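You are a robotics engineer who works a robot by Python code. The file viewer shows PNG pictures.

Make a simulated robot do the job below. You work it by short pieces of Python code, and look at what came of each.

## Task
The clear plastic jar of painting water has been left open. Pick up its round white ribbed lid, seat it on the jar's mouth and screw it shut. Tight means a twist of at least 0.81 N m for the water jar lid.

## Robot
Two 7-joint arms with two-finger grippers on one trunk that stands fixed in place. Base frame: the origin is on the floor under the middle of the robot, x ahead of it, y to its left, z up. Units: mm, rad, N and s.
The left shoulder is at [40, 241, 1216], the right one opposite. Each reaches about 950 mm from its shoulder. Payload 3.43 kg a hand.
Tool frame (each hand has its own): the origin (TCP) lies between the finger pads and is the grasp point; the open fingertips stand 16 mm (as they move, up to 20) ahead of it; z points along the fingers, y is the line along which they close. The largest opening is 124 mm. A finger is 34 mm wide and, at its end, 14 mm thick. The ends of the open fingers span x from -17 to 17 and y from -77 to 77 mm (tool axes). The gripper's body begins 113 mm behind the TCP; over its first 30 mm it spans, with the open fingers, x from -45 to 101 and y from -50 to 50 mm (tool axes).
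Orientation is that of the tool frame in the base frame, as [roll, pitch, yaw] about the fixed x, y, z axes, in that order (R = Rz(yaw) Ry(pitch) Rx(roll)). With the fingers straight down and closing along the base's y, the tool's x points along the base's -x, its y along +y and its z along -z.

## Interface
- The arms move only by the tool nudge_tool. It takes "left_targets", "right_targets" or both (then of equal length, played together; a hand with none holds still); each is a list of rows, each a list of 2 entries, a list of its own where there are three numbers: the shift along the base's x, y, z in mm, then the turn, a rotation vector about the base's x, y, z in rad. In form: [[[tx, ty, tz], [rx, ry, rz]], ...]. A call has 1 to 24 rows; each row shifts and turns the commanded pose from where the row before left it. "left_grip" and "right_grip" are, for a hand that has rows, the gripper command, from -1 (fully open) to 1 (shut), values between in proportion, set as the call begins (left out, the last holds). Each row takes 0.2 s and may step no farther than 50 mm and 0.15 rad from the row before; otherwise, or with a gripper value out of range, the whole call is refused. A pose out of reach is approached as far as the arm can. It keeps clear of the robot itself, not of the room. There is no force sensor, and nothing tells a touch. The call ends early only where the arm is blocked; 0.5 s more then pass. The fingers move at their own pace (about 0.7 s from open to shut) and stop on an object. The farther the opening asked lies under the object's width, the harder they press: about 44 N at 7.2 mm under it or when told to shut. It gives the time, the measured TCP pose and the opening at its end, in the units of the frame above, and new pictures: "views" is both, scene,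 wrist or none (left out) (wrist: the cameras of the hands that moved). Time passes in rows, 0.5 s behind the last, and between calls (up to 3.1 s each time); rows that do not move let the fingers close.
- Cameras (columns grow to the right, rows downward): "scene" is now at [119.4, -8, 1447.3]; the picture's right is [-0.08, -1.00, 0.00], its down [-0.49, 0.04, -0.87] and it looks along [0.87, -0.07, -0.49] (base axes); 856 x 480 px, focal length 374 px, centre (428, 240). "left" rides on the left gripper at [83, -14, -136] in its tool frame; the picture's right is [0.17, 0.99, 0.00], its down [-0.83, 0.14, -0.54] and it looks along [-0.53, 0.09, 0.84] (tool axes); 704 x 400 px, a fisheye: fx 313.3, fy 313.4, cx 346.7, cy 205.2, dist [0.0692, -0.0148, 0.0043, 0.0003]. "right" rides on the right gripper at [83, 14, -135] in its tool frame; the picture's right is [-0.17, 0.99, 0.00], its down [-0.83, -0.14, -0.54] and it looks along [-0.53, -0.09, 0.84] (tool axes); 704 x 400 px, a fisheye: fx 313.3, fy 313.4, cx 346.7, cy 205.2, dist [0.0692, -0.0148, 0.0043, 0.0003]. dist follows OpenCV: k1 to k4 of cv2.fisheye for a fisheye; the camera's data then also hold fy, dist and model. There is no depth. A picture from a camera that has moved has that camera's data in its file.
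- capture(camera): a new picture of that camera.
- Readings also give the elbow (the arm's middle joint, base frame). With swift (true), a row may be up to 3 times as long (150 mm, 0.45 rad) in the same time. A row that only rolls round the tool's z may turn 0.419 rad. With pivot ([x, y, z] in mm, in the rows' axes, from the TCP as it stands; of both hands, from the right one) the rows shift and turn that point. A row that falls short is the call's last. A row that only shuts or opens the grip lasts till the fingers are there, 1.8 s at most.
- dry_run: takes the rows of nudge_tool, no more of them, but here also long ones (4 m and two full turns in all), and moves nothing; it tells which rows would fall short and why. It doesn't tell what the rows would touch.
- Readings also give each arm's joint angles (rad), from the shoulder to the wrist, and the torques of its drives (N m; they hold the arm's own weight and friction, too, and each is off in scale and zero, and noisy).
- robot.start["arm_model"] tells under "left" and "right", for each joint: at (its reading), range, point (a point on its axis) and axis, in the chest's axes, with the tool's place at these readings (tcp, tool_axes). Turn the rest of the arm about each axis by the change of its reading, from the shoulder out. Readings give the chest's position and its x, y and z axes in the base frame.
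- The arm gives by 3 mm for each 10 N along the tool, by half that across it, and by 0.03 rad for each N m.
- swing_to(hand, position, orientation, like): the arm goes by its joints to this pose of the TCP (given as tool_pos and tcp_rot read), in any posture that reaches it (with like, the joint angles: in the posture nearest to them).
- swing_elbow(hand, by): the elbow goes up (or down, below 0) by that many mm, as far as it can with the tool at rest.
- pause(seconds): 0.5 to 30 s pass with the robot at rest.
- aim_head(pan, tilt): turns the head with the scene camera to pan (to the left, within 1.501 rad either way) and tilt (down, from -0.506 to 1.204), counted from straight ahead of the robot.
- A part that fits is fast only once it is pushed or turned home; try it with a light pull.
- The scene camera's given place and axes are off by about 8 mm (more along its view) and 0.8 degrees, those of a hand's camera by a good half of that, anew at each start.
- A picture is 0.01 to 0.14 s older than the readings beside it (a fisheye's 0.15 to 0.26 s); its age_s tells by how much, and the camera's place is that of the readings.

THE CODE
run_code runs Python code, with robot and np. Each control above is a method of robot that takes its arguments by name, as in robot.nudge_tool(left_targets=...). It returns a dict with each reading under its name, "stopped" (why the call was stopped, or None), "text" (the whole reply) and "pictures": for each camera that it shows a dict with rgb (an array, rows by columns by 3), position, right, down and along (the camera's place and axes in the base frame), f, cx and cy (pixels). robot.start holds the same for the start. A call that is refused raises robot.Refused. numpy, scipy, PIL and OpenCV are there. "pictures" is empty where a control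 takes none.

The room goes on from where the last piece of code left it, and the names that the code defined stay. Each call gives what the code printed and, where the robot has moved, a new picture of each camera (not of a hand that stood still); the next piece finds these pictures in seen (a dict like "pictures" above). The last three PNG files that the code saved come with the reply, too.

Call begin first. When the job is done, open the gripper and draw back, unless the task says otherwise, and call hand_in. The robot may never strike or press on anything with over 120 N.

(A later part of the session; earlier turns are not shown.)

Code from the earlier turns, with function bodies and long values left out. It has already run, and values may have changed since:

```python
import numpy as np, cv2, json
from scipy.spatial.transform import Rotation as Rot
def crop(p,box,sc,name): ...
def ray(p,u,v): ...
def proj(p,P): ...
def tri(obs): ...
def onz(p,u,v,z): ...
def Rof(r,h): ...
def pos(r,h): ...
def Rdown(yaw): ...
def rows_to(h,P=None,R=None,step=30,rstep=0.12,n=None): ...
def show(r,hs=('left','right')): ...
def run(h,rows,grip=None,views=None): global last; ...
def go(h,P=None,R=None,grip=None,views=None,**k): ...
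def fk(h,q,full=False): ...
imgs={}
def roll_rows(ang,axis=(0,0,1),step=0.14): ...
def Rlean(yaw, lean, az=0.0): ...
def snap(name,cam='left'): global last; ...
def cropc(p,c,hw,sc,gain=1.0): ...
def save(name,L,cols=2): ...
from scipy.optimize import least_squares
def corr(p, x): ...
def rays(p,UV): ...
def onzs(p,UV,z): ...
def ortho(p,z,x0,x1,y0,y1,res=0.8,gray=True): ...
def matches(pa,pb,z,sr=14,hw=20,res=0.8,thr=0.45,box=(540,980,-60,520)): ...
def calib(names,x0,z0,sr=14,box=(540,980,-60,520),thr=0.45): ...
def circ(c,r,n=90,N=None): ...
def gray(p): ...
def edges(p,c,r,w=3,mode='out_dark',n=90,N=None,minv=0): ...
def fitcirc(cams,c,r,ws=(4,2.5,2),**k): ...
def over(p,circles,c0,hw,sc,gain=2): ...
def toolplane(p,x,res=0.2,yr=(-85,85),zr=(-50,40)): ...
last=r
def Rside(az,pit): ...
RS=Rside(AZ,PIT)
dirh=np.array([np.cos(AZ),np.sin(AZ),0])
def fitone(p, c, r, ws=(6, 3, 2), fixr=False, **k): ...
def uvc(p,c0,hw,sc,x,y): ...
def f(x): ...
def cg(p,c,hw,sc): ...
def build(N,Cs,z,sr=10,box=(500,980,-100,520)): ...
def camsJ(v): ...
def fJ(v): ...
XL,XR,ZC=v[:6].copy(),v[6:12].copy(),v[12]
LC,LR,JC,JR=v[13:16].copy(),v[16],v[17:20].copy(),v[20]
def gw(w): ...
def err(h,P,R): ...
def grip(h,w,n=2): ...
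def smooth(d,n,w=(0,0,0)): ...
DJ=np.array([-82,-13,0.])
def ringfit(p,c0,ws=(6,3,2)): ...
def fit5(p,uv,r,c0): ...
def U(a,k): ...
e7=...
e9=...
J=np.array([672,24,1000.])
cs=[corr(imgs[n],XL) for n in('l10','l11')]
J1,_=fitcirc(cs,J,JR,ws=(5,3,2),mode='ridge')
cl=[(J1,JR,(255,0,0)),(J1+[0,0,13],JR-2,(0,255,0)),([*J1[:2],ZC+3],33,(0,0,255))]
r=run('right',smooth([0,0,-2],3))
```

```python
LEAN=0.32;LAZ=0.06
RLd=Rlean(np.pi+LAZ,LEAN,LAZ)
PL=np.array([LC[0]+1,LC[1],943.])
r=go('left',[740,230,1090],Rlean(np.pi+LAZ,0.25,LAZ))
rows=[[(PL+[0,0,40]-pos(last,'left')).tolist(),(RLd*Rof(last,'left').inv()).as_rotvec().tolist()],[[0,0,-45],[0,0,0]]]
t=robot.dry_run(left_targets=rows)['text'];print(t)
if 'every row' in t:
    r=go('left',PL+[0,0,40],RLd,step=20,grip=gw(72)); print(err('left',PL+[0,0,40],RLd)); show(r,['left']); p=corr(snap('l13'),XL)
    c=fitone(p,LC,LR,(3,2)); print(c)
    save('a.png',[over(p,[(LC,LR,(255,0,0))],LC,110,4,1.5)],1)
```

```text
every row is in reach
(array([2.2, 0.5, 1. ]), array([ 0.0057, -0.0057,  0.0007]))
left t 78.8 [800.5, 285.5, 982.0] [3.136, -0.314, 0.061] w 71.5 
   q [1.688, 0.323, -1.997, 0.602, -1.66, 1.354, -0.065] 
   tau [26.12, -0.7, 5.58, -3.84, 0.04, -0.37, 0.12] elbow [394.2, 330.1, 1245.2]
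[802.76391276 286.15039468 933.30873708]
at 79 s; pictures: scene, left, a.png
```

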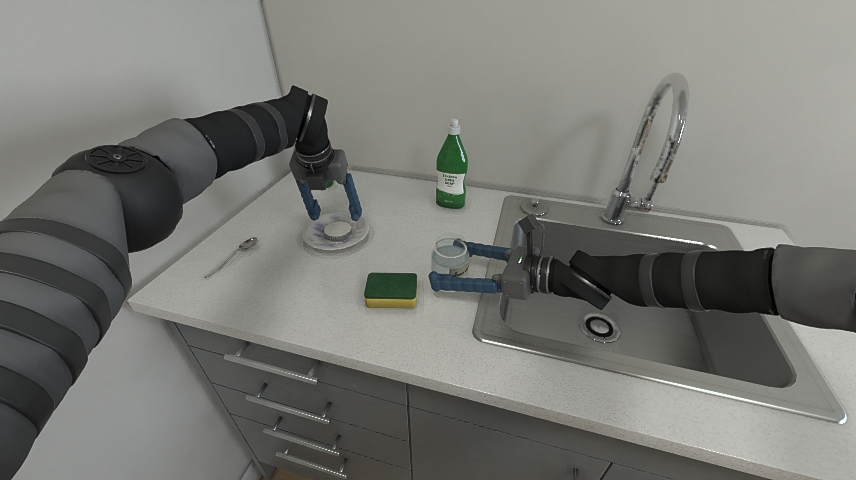

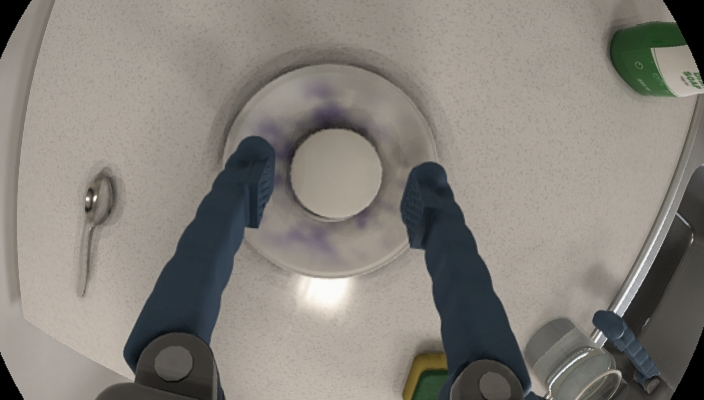

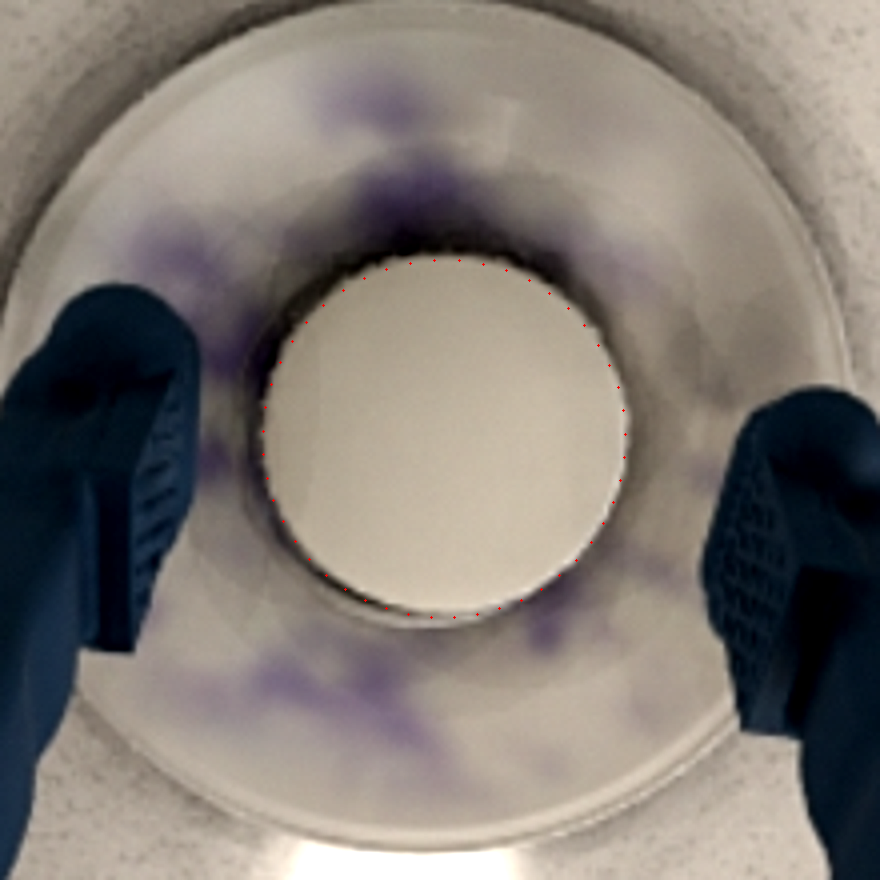

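```python
PL=np.array([803.3,286.1,943.])
r=go('left',PL+[0,0,16],RLd,step=8,grip=gw(68)); print(err('left',PL+[0,0,16],RLd),r['left_grip_width'])
r=go('left',PL+[0,0,8],RLd,step=4); print(err('left',PL+[0,0,8],RLd))
p=corr(snap('l14'),XL);c=fitone(p,LC,LR,(3,2)); print(c, 'tool',p['R'].inv().apply(c-p['tcp']))
def probe(h,d,n,stop=1.3):
    z0=pos(last,h)[2];tot=0
    for i in range(n):
        r=run(h,[[[0,0,-d],[0,0,0]]]);tot+=d;lag=pos(r,h)[2]-(z0-tot)
        print(round(z0-tot,1),r[h+'_tool_pos'],'lag',round(lag,1),r[h+'_joint torques'],r[h+'_grip_width'])
        if lag>stop: break
probe('left',1.5,8)
snap('l15')
```

```text
(array([-0.8, -0.8, -0.6]), array([-0.0036,  0.0038,  0.0009])) 67.6
(array([ 0.3,  0.4, -0.2]), array([ 0.0036, -0.0028, -0.0019]))
[802.34210042 285.68301269 933.3562502 ] tool [-6.31506752  0.24917913 17.0231255 ]
950.0 [803.2, 285.7, 951.0] lag 1.0 [26.25, -1.31, 5.54, -4.33, 0.1, -0.38, 0.17] 67.6
948.5 [802.2, 286.2, 949.1] lag 0.6 [26.09, -1.12, 5.51, -4.42, 0.09, -0.42, 0.18] 67.6
947.0 [802.5, 286.3, 946.4] lag -0.6 [25.93, -0.95, 5.51, -4.49, 0.11, -0.38, 0.14] 67.6
945.5 [803.7, 285.7, 946.3] lag 0.8 [26.14, -0.96, 5.5, -4.14, 0.1, -0.37, 0.17] 67.6
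944.0 [802.3, 284.6, 944.1] lag 0.1 [26.13, -0.93, 5.42, -4.46, 0.11, -0.38, 0.1] 67.6
942.5 [802.7, 286.1, 942.8] lag 0.3 [25.53, -0.58, 5.35, -3.59, 0.17, -0.36, 0.15] 67.6
941.0 [804.3, 285.9, 942.4] lag 1.4 [24.71, -0.42, 4.81, -2.99, 0.11, -0.22, 0.14] 67.6
at 86 s; pictures: scene, left
```

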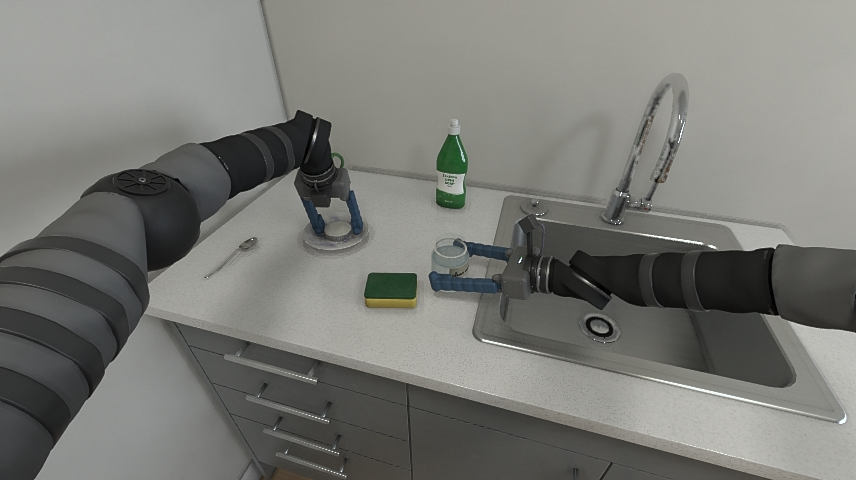

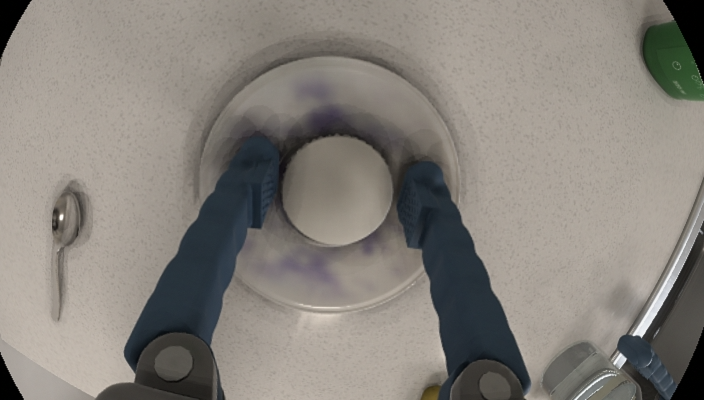

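```python
for w in (63.5,59.5,55.5): grip('left',w)
show(last,['left']); p=corr(snap('l16'),XL);c=fitone(p,LC,LR,(3,2)); print(c, 'tool',p['R'].inv().apply(c-p['tcp']))
r=run('left',smooth([0,0,10],5)); show(r,['left']); snap('l17')
save('a.png',[cropc(imgs[n],(338,190),110,4,1.5) for n in('l16','l17')])
```

```text
ask 63.5 -> 62.5 [803.7, 284.5, 941.3]
ask 59.5 -> 60.3 [803.7, 284.3, 941.5]
ask 55.5 -> 60.3 [803.7, 284.2, 941.5]
left t 88.9 [803.7, 284.2, 941.5] [-3.141, -0.321, 0.058] w 60.3 
   q [1.618, 0.302, -1.984, 0.56, -1.662, 1.29, -0.052] 
   tau [24.3, -0.51, 4.6, -3.14, 0.26, -0.01, 0.11] elbow [398.0, 323.4, 1217.3]
[801.09322626 285.17753821 933.16411121] tool [-4.95106107 -1.11697505  7.13904045]
left t 91.0 [802.7, 286.4, 950.1] [-3.141, -0.321, 0.058] w 60.3 
   q [1.632, 0.311, -1.988, 0.572, -1.663, 1.3, -0.052] 
   tau [26.9, -0.04, 5.29, -3.82, 0.08, -0.2, 0.08] elbow [397.2, 327.1, 1224.6]
at 91 s; pictures: scene, left, a.png
```

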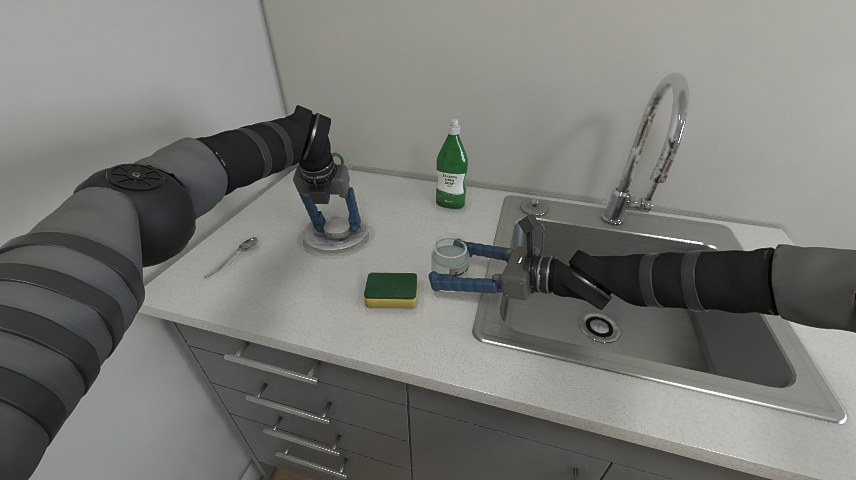

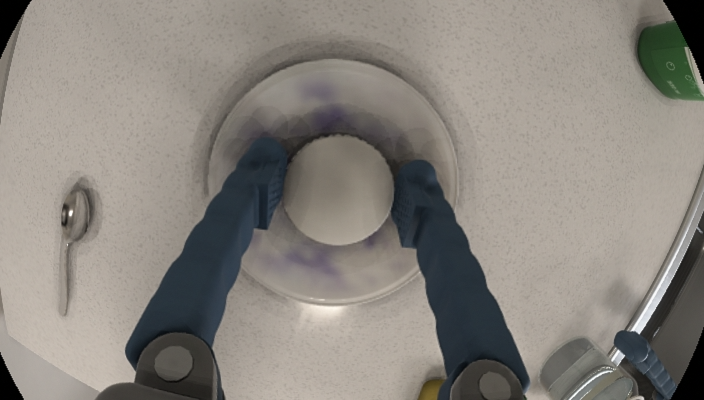

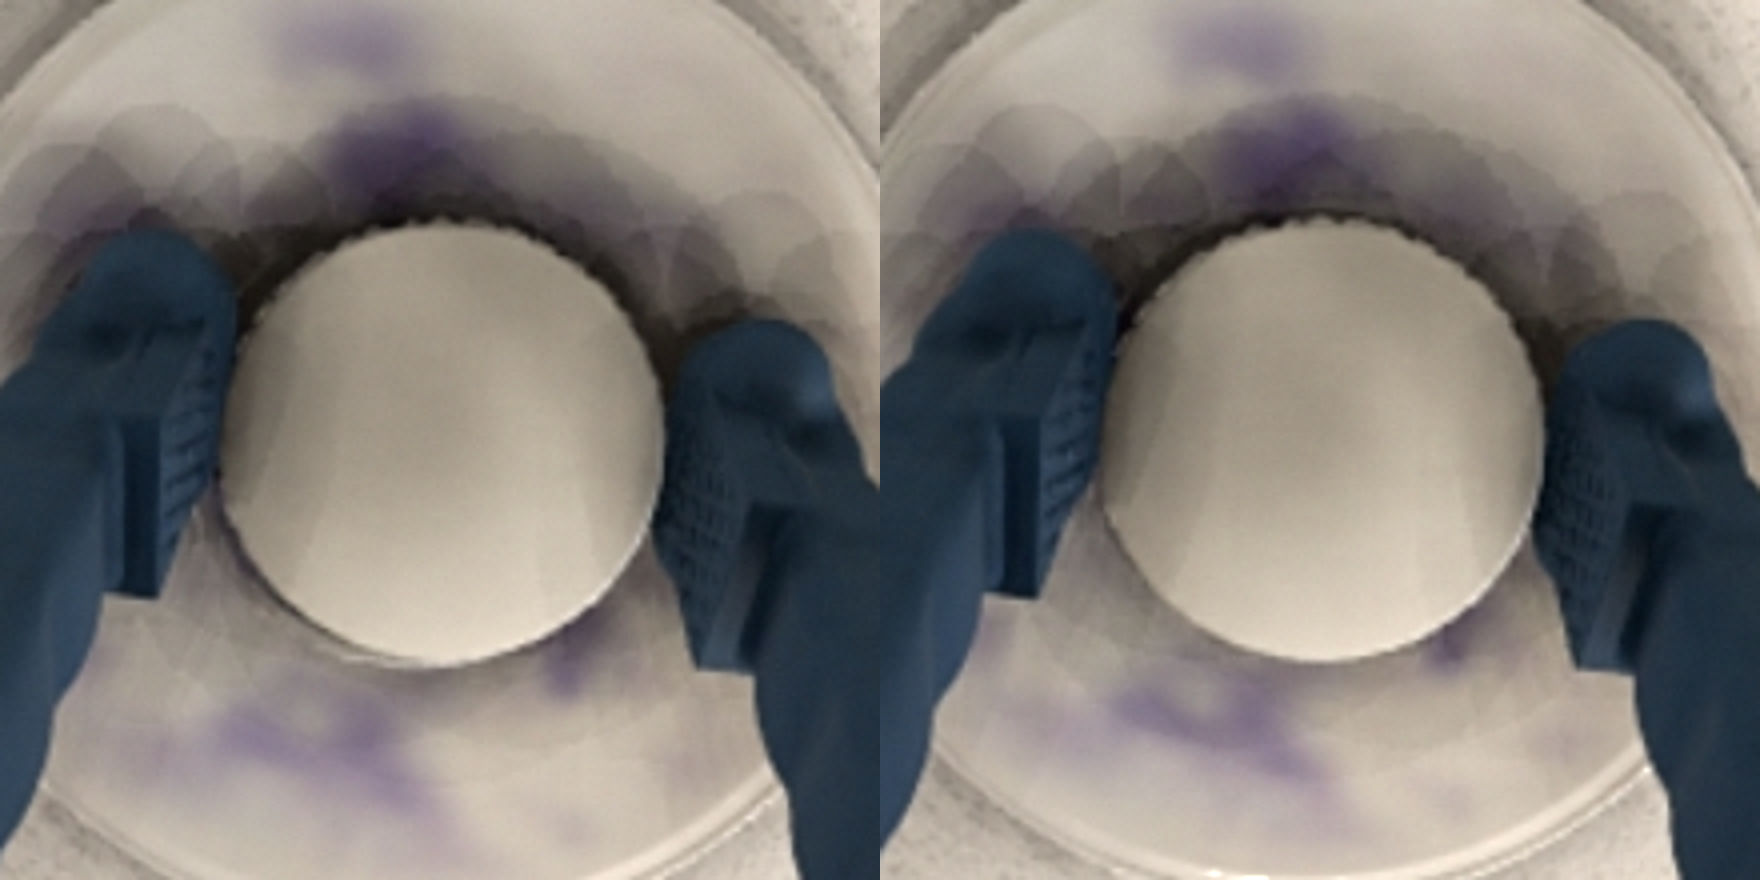

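```python
r=run('left',smooth([0,0,16],5))
r=run('left',smooth([-160,14,0],16)); show(r,['left']); snap('l18')
save('a.png',[cropc(imgs[n],(338,190),110,4,1.5) for n in('l17','l18')])
```

```text
left t 96.4 [641.6, 299.9, 967.3] [-3.141, -0.323, 0.058] w 60.3 
   q [1.927, 0.785, -2.143, 1.616, -1.918, 1.218, 0.55] 
   tau [20.96, -3.25, 9.76, -2.94, -0.12, -0.17, 0.21] elbow [305.2, 481.5, 1297.5]
at 97 s; pictures: scene, left, a.png
```

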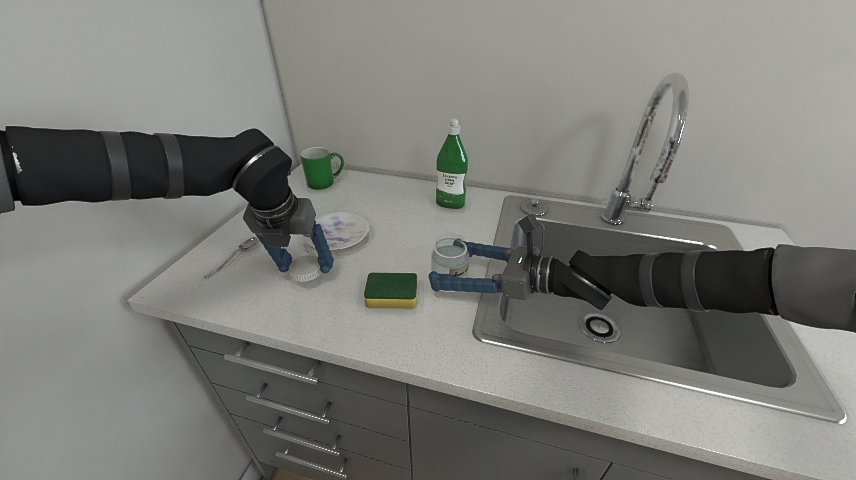

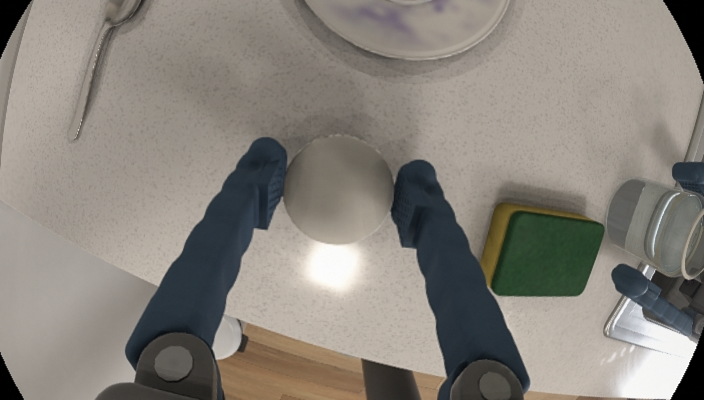

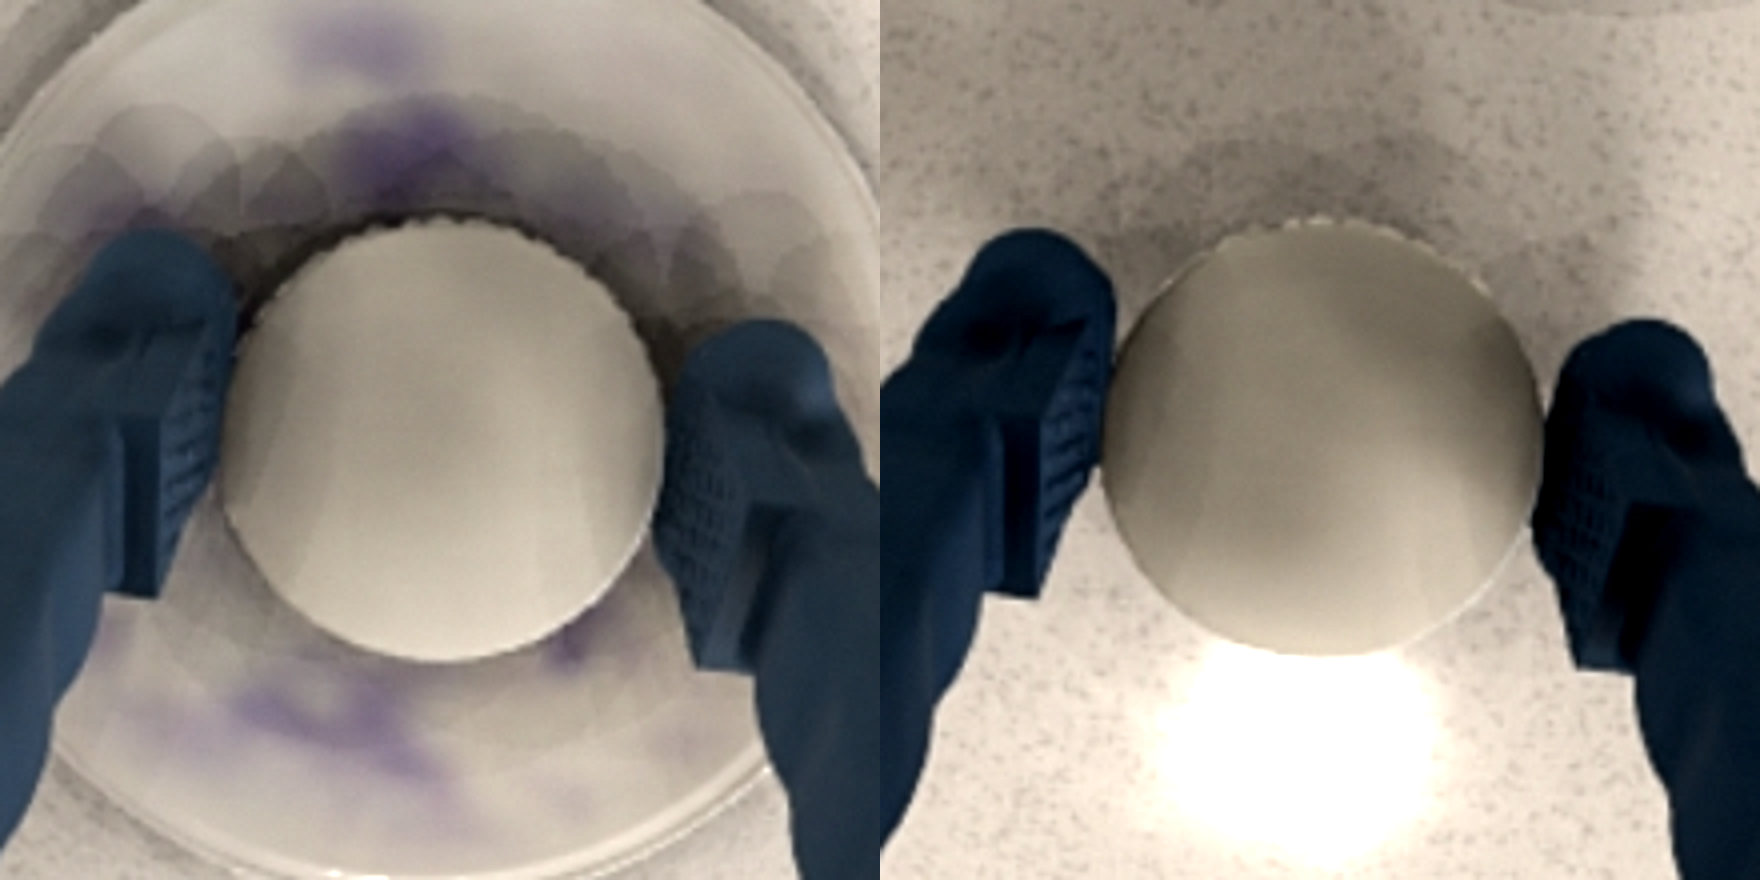

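```python
r=run('left',smooth([0,0,-26],8)); show(r,['left'])
probe('left',1.5,7,stop=1.6)
```

```text
left t 98.8 [641.9, 298.8, 939.5] [-3.141, -0.321, 0.058] w 60.3 
   q [1.888, 0.777, -2.166, 1.609, -1.929, 1.161, 0.59] 
   tau [20.48, -3.64, 9.9, -3.24, -0.14, -0.32, 0.18] elbow [309.6, 478.2, 1285.4]
938.0 [642.2, 300.5, 939.8] lag 1.8 [20.57, -3.56, 9.61, -3.47, -0.13, -0.32, 0.18] 60.3
at 99 s; pictures: scene, left
```

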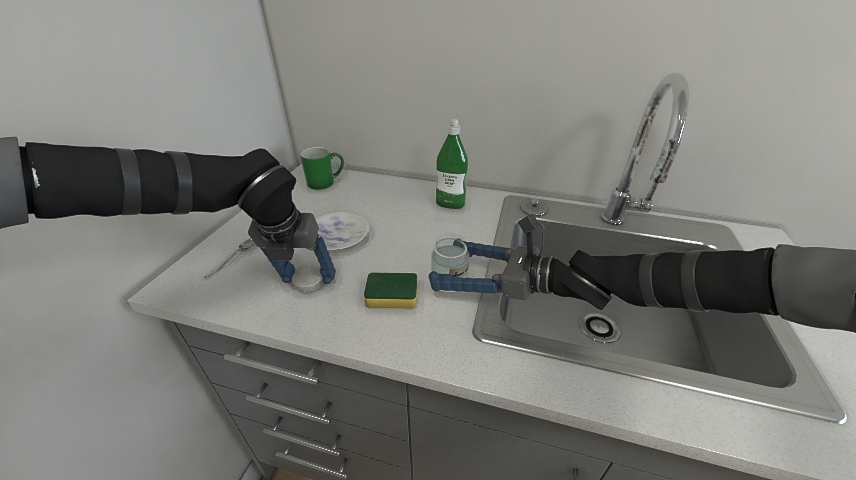

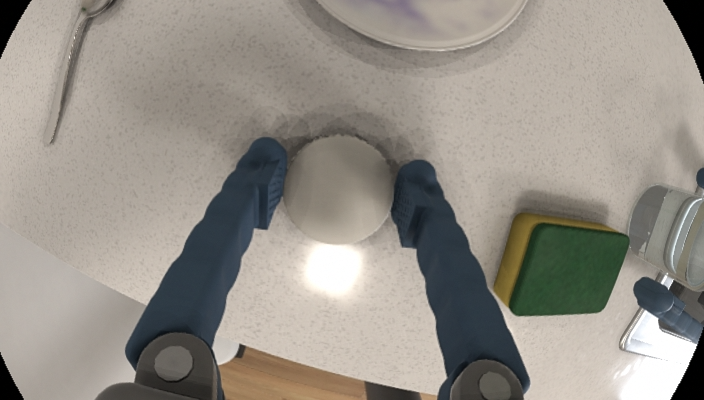

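```python
def probe(h,d,n,drop=1.2):
    z0=pos(last,h)[2];tot=0;t0=last[h+'_joint torques'][0]
    for i in range(n):
        r=run(h,[[[0,0,-d],[0,0,0]]]);tot+=d;lag=pos(r,h)[2]-(z0-tot)
        print(round(z0-tot,1),r[h+'_tool_pos'],'lag',round(lag,1),r[h+'_joint torques'],r[h+'_grip_width'])
        if t0-r[h+'_joint torques'][0]>drop or lag>3.5: break
probe('left',1.2,7)
```

```text
938.6 [642.9, 300.3, 938.4] lag -0.2 [20.26, -3.79, 9.75, -3.22, -0.09, -0.32, 0.15] 60.3
937.4 [642.7, 299.4, 936.8] lag -0.6 [20.28, -3.57, 9.74, -2.98, -0.14, -0.34, 0.17] 60.3
936.2 [643.1, 299.8, 935.1] lag -1.1 [20.04, -3.54, 9.38, -2.86, -0.13, -0.32, 0.15] 60.3
935.0 [643.1, 299.8, 935.0] lag 0.0 [19.03, -3.44, 9.0, -2.75, 0.12, -0.21, 0.14] 60.3
at 101 s; pictures: scene, left
```

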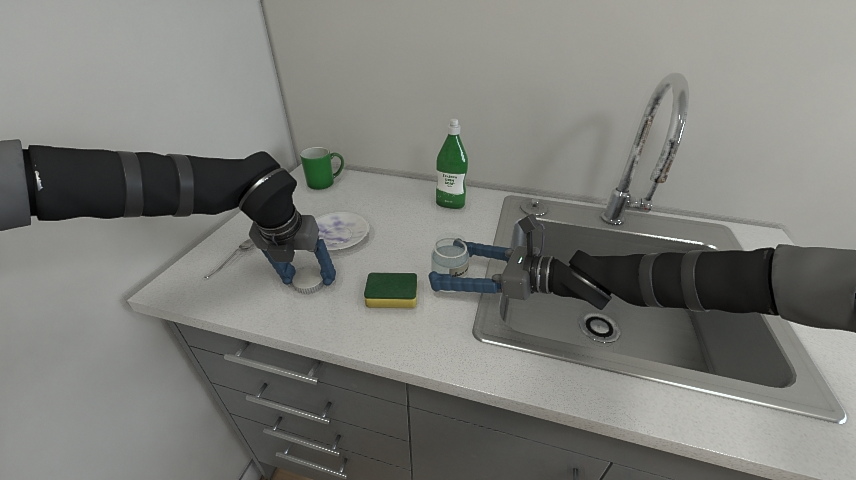

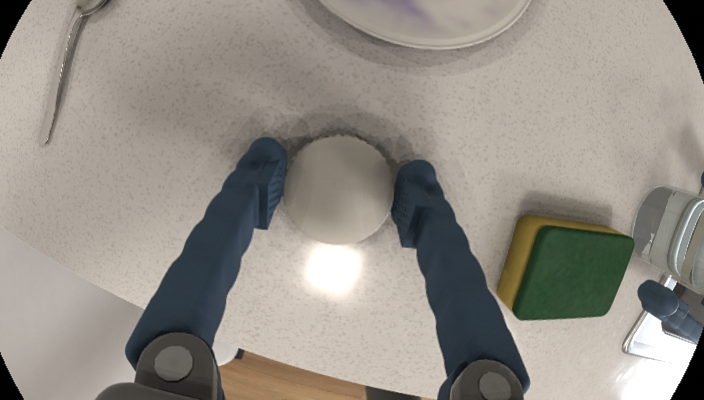

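```python
for w in (62,68,80): grip('left',w)
r=run('left',smooth([0,0,25],5))
L2=np.array([640.5,299.6,ZC+15.5])
r=go('left',L2+[0,0,35],Rdown(np.pi),rstep=0.08); show(r,['left'])
p=corr(snap('l19'),XL);c=fitone(p,L2,LR,(4,3,2)); print(c, 'tool',p['R'].inv().apply(c-p['tcp']))
save('a.png',[over(p,[(c,LR,(255,0,0))],c,110,4,1.5)],1)
```

```text
ask 62 -> 61.6 [642.4, 299.4, 934.2]
ask 68 -> 68.0 [642.4, 299.4, 934.2]
ask 80 -> 79.9 [642.4, 299.4, 934.2]
left t 107.2 [640.8, 298.2, 962.9] [3.138, 0.003, 0.005] w 79.9 
   q [1.876, 0.611, -2.161, 1.253, -1.628, 1.517, 0.072] 
   tau [22.58, -2.65, 8.32, -4.14, 0.27, 0.07, 0.09] elbow [343.1, 430.8, 1291.8]
[640.82229855 299.35583682 924.70635737] tool [ 0.04135977 -1.05497379 38.09108281]
at 108 s; pictures: scene, left, a.png
```

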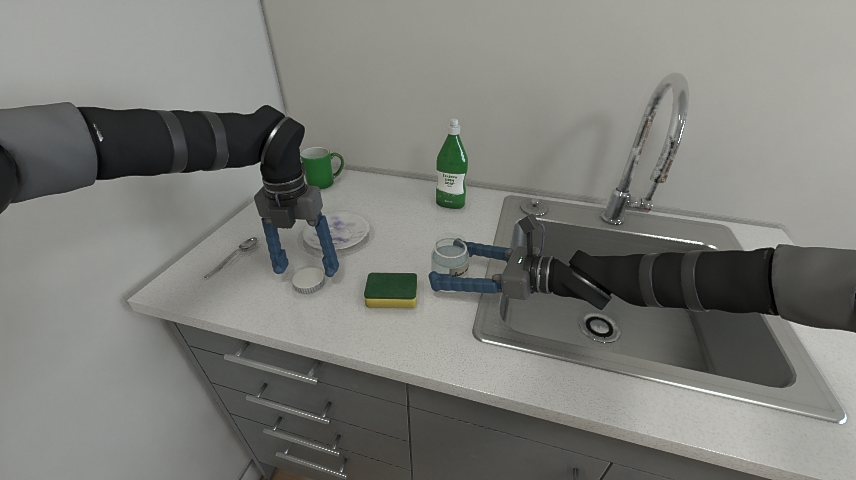

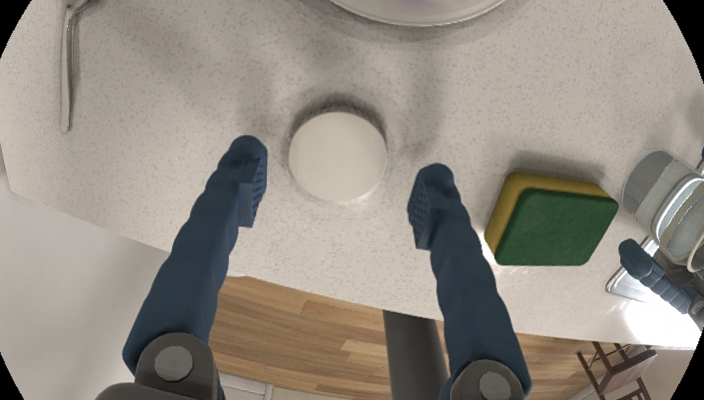

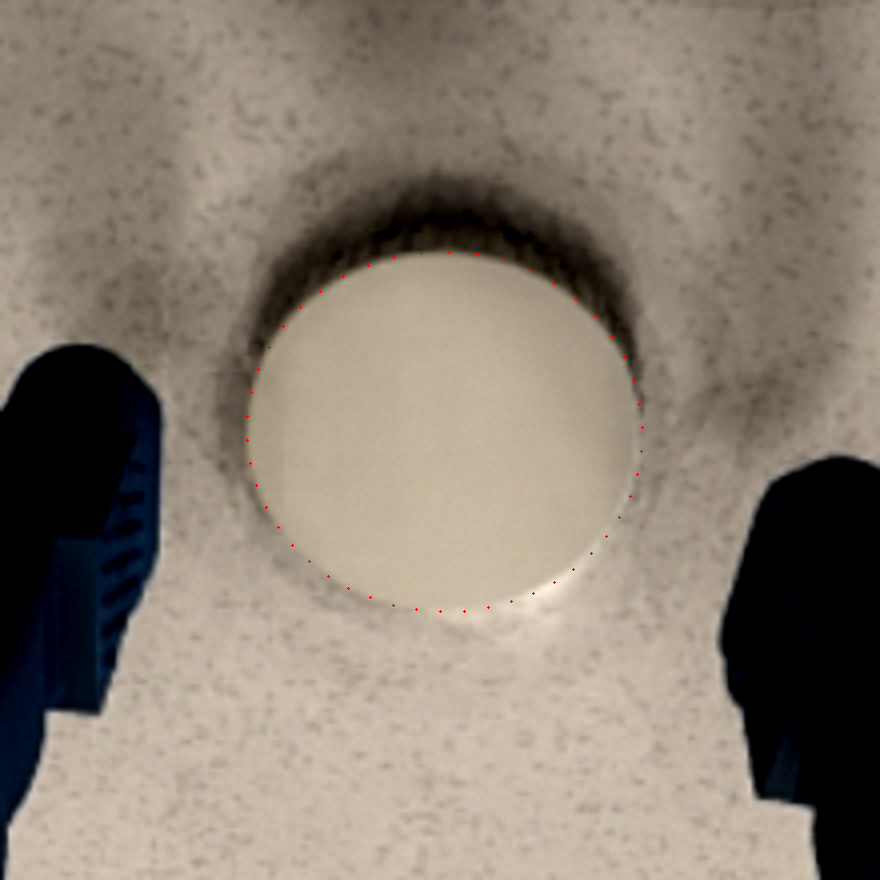

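```python
res=[]
def look(name,c0):
    p=corr(snap(name),XL);c=fitone(p,c0,LR,(4,3,2)); print(name,c.round(1),'tcp',p['tcp'],'tool',p['R'].inv().apply(c-p['tcp']).round(1));return c
L2=c.copy()
r=run('left',roll_rows(-1.5,step=0.3)); look('l20',L2)
r=run('left',roll_rows(3.0,step=0.3)); look('l21',L2)
r=run('left',roll_rows(1.1,step=0.3)); look('l22',L2); show(last,['left'])
c,rr=fitcirc([corr(imgs[n],XL) for n in('l19','l20','l21','l22')],L2,LR,ws=(3,2))
```

```text
l20 [641.1 299.2 926.8] tcp [641.9 299.3 963.9] tool [ 0.1  0.7 37.1]
l21 [642.1 300.8 925.2] tcp [641.1 298.8 962.2] tool [ 2.1  0.8 37. ]
l22 [641.3 301.1 925. ] tcp [640.8 298.7 962.6] tool [ 0.9  2.1 37.6]
left t 114.8 [640.8, 298.7, 962.6] [3.136, 0.003, 2.601] w 79.9 
   q [1.868, 0.618, -2.142, 1.257, -1.658, 1.525, 2.676] 
   tau [22.7, -2.08, 8.56, -3.87, 0.19, 0.06, 0.08] elbow [344.4, 431.3, 1290.8]
c [641.6 300.4 924.5] r 30.5 res 0.39 [76, 89, 90, 90]
at 115 s; pictures: scene, left
```

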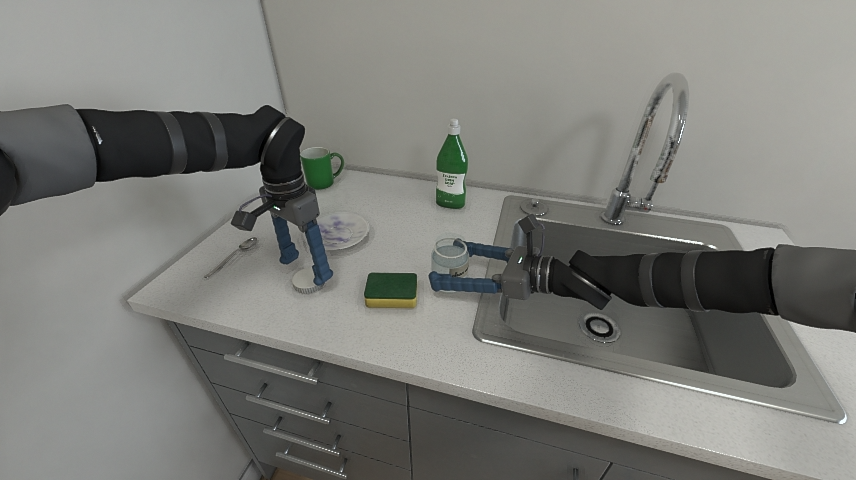

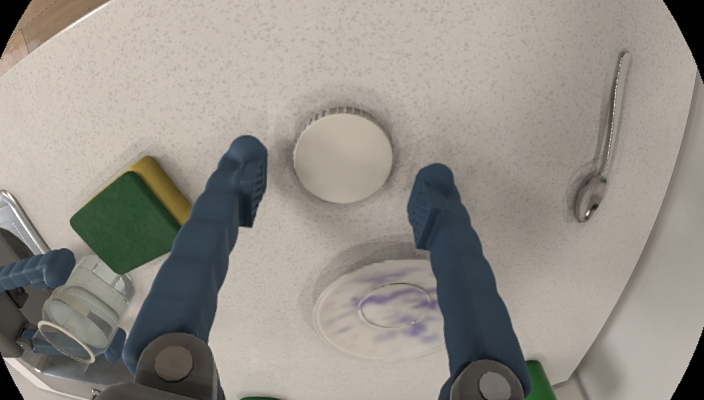

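```python
L2=np.array([641.4,300.2,925.])
RU=Rdown(np.pi+2.6)
r=go('left',[*L2[:2],945],RU,step=6,grip=gw(70)); print(err('left',[*L2[:2],945],RU))
look('l23',L2)
r=go('left',[*L2[:2],935],RU,step=4); print(err('left',[*L2[:2],935],RU),r['left_joint torques'])
probe('left',1.2,8,drop=1.0)
look('l24',L2)
```

```text
(array([0.6, 1.4, 0.1]), array([ 0.0048, -0.0029, -0.002 ]))
l23 [641.4 299.8 926. ] tcp [640.7 298.8 944.7] tool [-0.1  1.3 18.7]
(array([ 0.2, -1.5, -0.6]), array([ 0.0048, -0.0029, -0.002 ])) [22.51, -1.94, 8.57, -3.39, 0.2, -0.04, 0.14]
934.4 [641.1, 302.5, 934.6] lag 0.2 [22.34, -2.4, 8.69, -4.07, 0.16, -0.01, 0.18] 70.0
933.2 [642.1, 302.5, 933.1] lag -0.1 [22.48, -2.67, 8.7, -3.79, 0.18, 0.0, 0.16] 70.0
932.0 [642.1, 303.3, 932.3] lag 0.3 [22.61, -2.38, 8.5, -3.94, 0.17, -0.01, 0.19] 70.0
930.8 [641.4, 302.5, 931.0] lag 0.2 [22.55, -2.76, 8.59, -4.13, 0.2, -0.01, 0.12] 70.0
929.6 [641.4, 301.9, 929.5] lag -0.1 [22.6, -2.56, 8.39, -3.92, 0.16, -0.07, 0.14] 70.0
928.4 [641.4, 301.9, 929.5] lag 1.1 [22.04, -2.74, 7.91, -3.27, 0.16, -0.1, 0.18] 69.6
927.2 [641.4, 301.9, 929.4] lag 2.2 [21.08, -2.46, 7.86, -3.32, 0.14, -0.21, 0.16] 69.6
l24 [641.  300.7 927. ] tcp [641.4 301.9 929.3] tool [-0.3 -1.3  2.3]
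at 121 s; pictures: scene, left
```

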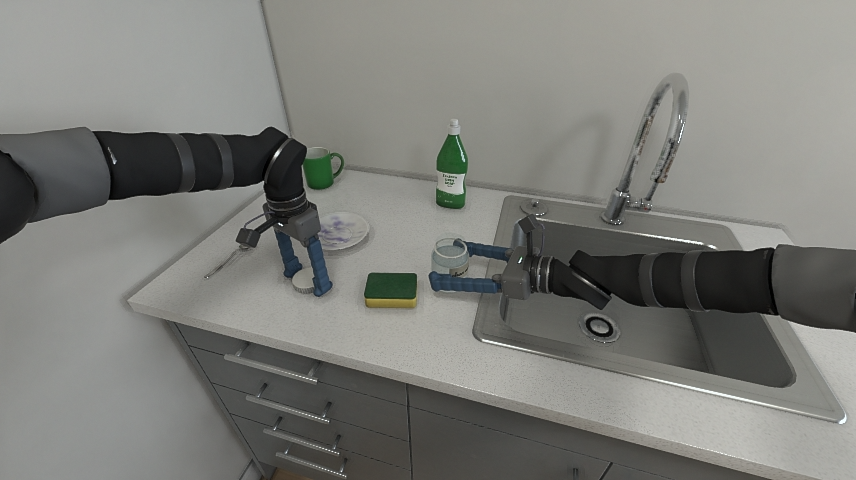

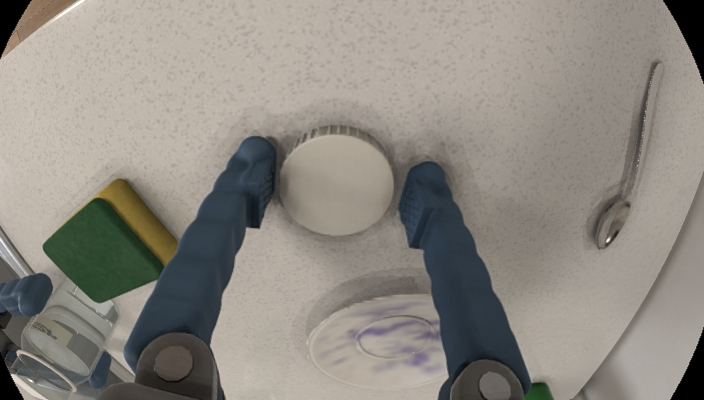

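```python
r=run('left',smooth([0,-1.3,3.2],2)); print(r['left_tool_pos'])
for w in (64,59,51): grip('left',w)
look('l25',L2); show(last,['left']); ZGRIP=pos(last,'left')[2]
r=run('left',smooth([0,0,40],8)); look('l26',L2+[0,0,40]); show(last,['left'])
save('a.png',[cropc(imgs[n],(338,185),110,4,1.5) for n in('l25','l26')])
```

```text
[641.4, 299.9, 929.8]
ask 64 -> 63.8 [643.6, 298.1, 930.9]
ask 59 -> 61.2 [643.6, 298.1, 930.9]
ask 51 -> 61.2 [643.6, 298.1, 930.9]
l25 [643.1 302.  926. ] tcp [643.5 298.  930.9] tool [2.4 3.2 4.9]
left t 125.2 [643.5, 298.0, 930.9] [-3.139, 0.0, 2.603] w 61.2 
   q [1.805, 0.611, -2.133, 1.232, -1.66, 1.478, 2.684] 
   tau [23.11, -1.96, 8.54, -3.69, 0.22, 0.02, 0.11] elbow [349.3, 429.4, 1272.9]
l26 [642.5 300.7 965.3] tcp [643.2 299.3 970.7] tool [1.3 0.8 5.4]
left t 127.7 [643.2, 299.3, 970.7] [-3.139, 0.0, 2.603] w 61.2 
   q [1.873, 0.614, -2.133, 1.239, -1.656, 1.55, 2.651] 
   tau [23.04, -2.16, 8.61, -3.94, 0.2, 0.06, 0.11] elbow [342.4, 432.3, 1293.1]
at 128 s; pictures: scene, left, a.png
```

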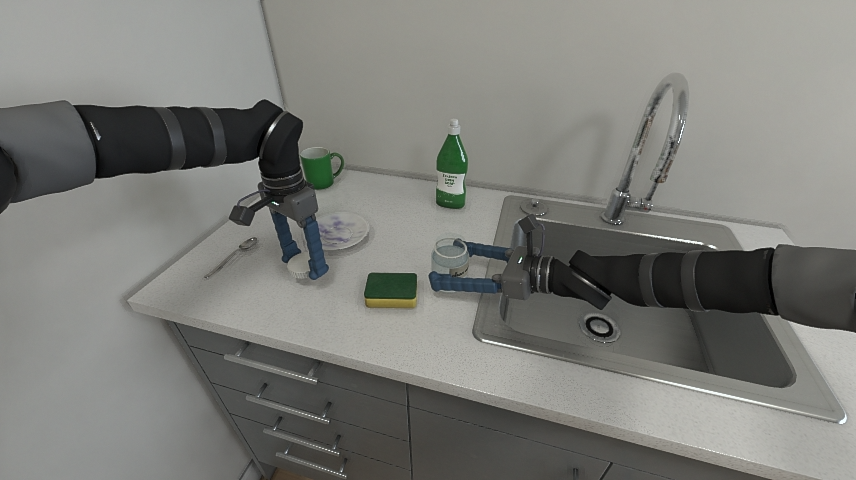

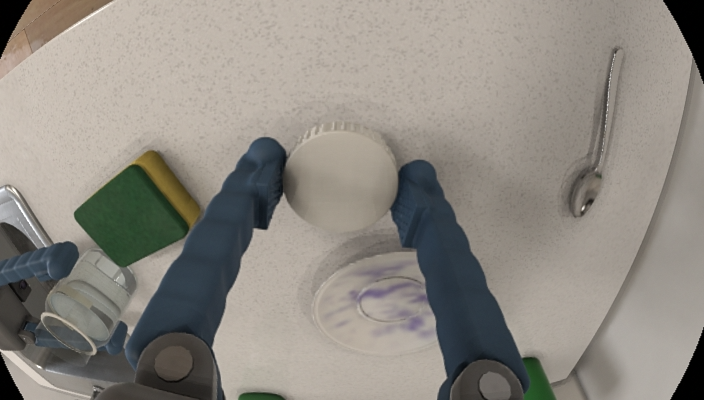

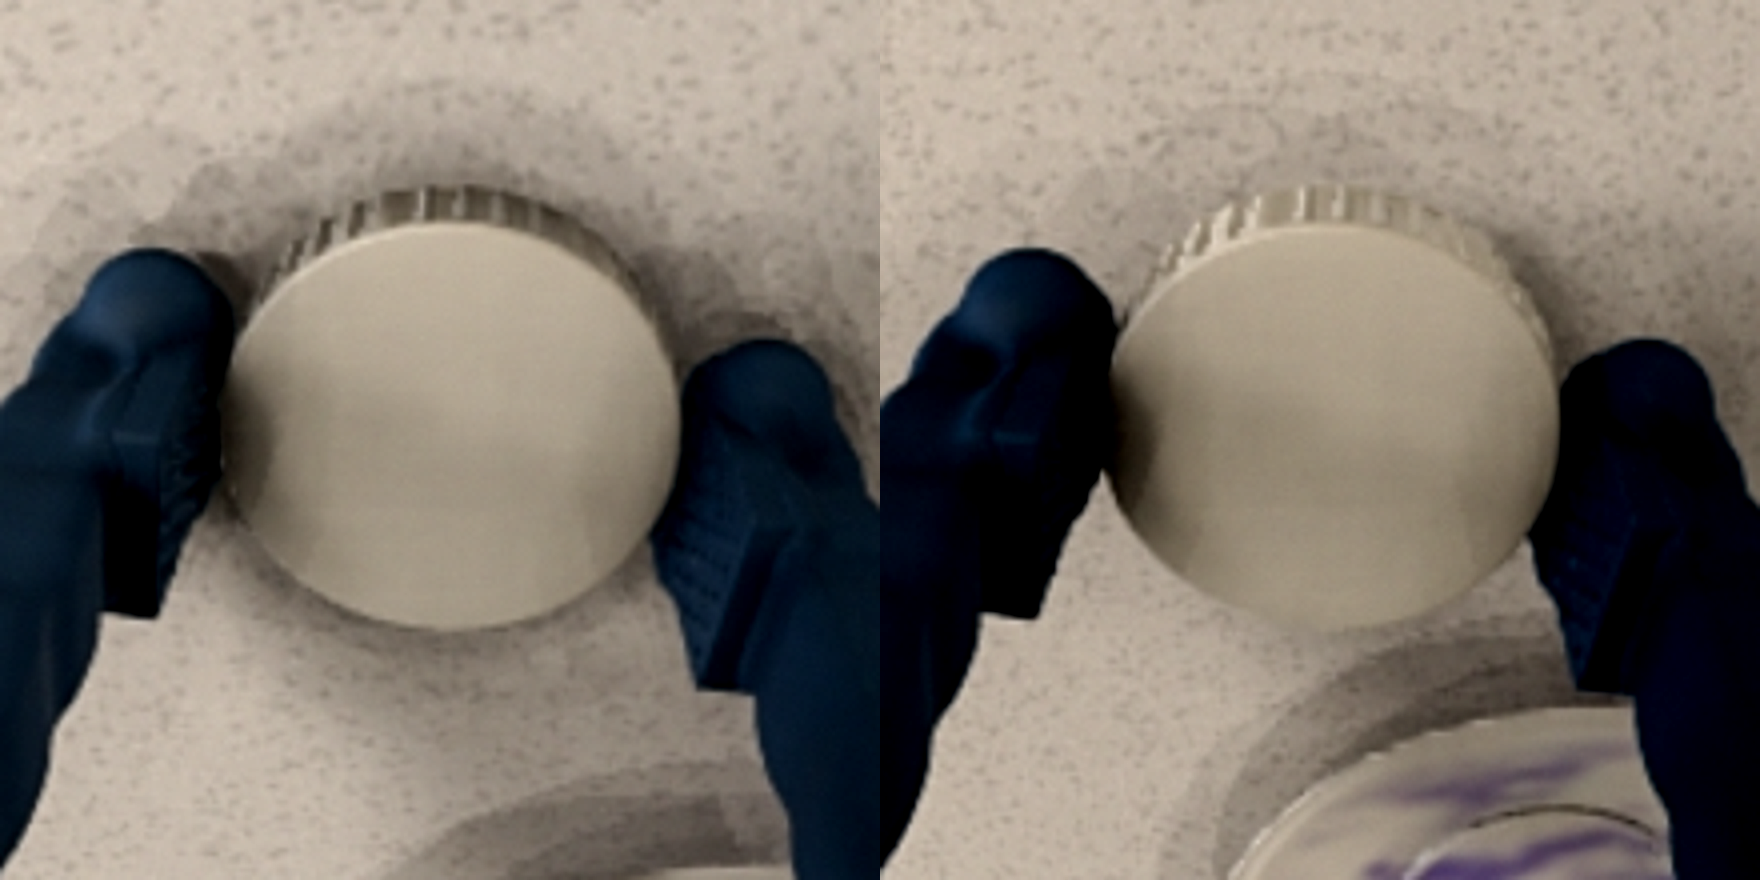

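```python
p=corr(imgs['l25'],XL)
e=np.array([(228+(x+.5)/4-.5,75+(y+.5)/4-.5) for x,y in [(445,223),(350,243),(280,292),(238,350),(680,420),(662,342),(600,270),(530,235),(440,631),(330,606),(260,553),(560,605),(630,555)]])
s=least_squares(lambda v:np.linalg.norm(onzs(p,e,v[2])[:,:2]-v[:2],axis=1)-LR,L2);print(s.x,s.fun.round(1),p['R'].inv().apply(s.x-p['tcp']))
J=np.array([670.6,23.1,1000.])
G2=np.array([J[0],J[1],951.])+7*dirh
r=go('right',G2,RS,step=4); print(err('right',G2,RS))
p=corr(snap('r13','right'),XR)
cl=[(J,JR,(255,0,0)),(J+[0,0,13],JR-2,(0,255,0)),([*J[:2],ZC+3],33,(0,0,255))]
save('b.png',[over(p,cl,J-[0,0,30],160,3,1.5)],1)
```

```text
[643.16175393 302.03834728 926.7154436 ] [ 0.1 -0.1 -0.6 -0.6 -0.2  0.3  0.4  0.3 -0.1  0.5  0.7 -0.5 -0.3] [2.36174401 3.30398612 4.17600435]
(array([-1.8,  0.9, -0.8]), array([ 0.0039, -0.0032, -0.0064]))
at 129 s; pictures: scene, right, b.png
```

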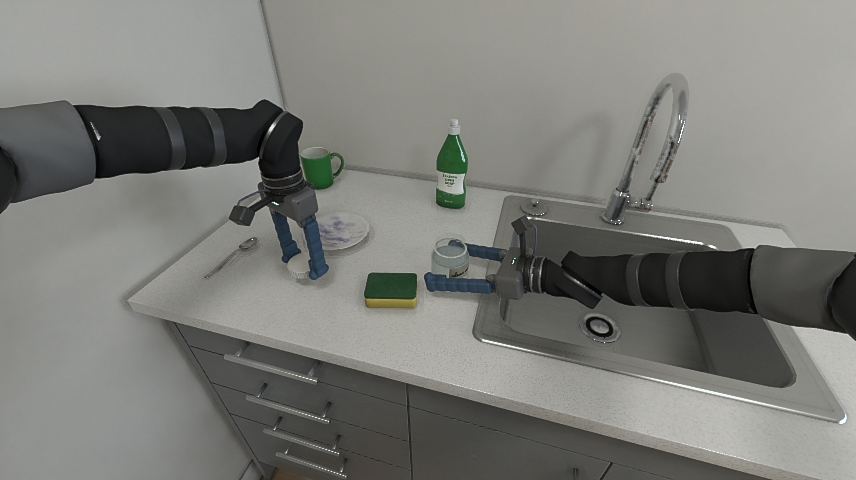

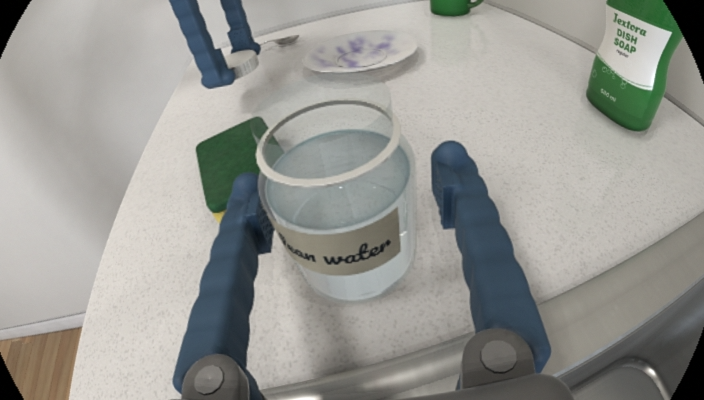

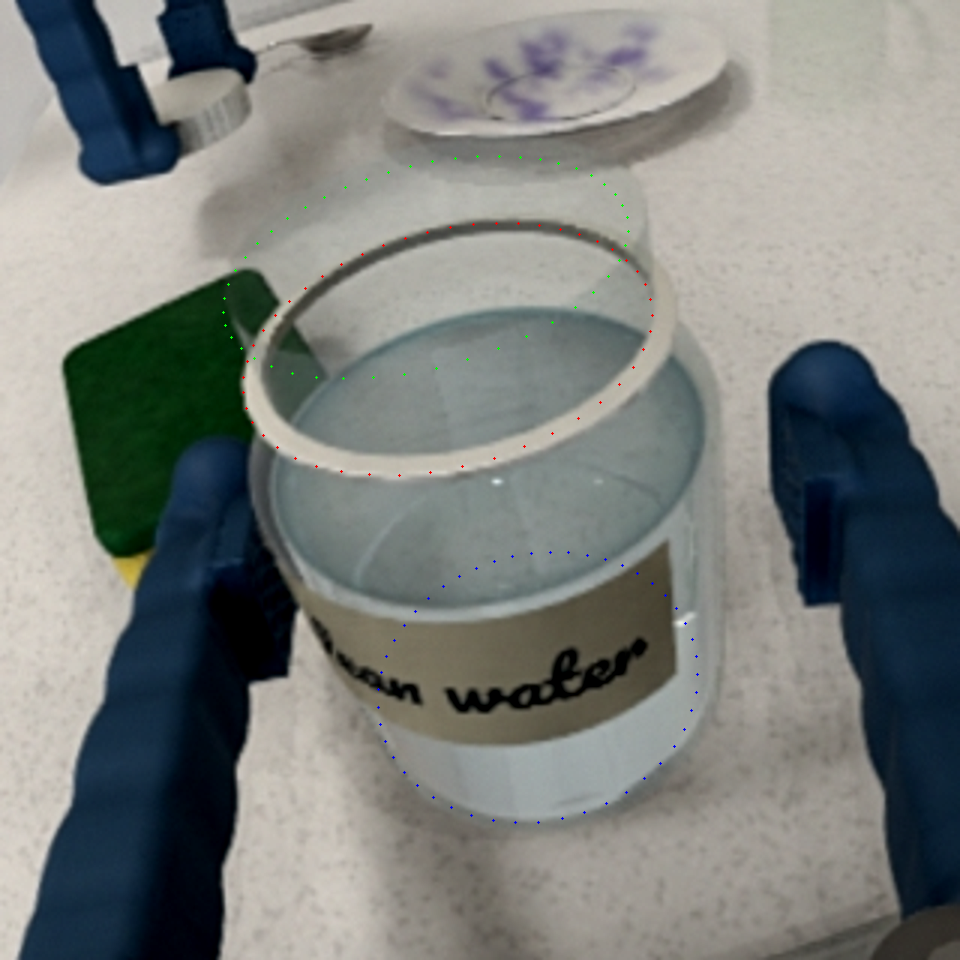

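```python
r=run('right',smooth([-1.9,0.7,0],2))
for w in (80,74,69,62): grip('right',w)
grip('right',None)
snap('r14','right'); show(last,['right'])
# camera in tool frame (mean of all readings)
def meancam(h):
    Ps=[];Rs=[]
    for n,p in imgs.items():
        if n[0]==h[0] and 'tcp' in p:
            Ps.append(p['R'].inv().apply(p['position']-p['tcp']));Rs.append((p['R'].inv()*Rot.from_matrix(np.stack([p['right'],p['down'],p['along']],1))).as_quat())
    print(h,np.median(Ps,0),np.std(Ps,0));return np.median(Ps,0),Rot.from_quat(Rs).mean()
CT={h:meancam(h) for h in('left','right')}
def toolcam(p,h='left'):
    q=dict(p);q['position']=CT[h][0];q['right'],q['down'],q['along']=CT[h][1].as_matrix().T
    return corr(q,XL if h=='left' else XR)
pt=toolcam(imgs['l25'])
s=least_squares(lambda v:np.linalg.norm(onzs(pt,e,v[2])[:,:2]-v[:2],axis=1)-LR,[0,0,5]);print('lid in tool',s.x);LT=s.x
c=robot.capture(camera='left');print(c['text'])
```

```text
ask 80 -> 80.0 [672.3, 28.7, 949.9]
ask 74 -> 72.6 [673.2, 29.4, 950.0]
ask 69 -> 69.0 [673.3, 29.4, 950.0]
ask 62 -> 67.8 [673.2, 29.4, 950.0]
ask None -> 67.8 [673.2, 29.4, 950.0]
right t 135.3 [673.2, 29.4, 950.0] [-3.123, -1.333, 1.188] w 67.8 
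   q [1.545, 0.459, -2.161, 1.337, -2.138, -0.557, 0.838] 
   tau [23.94, 0.4, 10.31, -0.94, 0.27, -0.68, -0.15] elbow [376.3, -379.4, 1187.4]
left [  83.45076506  -13.95920198 -135.56445763] [0.92542412 0.88332958 0.68407079]
right [  82.63264963   13.60717039 -135.13885941] [0.86415006 0.74207901 0.89542585]
lid in tool [1.39423799 0.6605043  3.99200189]
taken
at 135 s; pictures: scene, right
```

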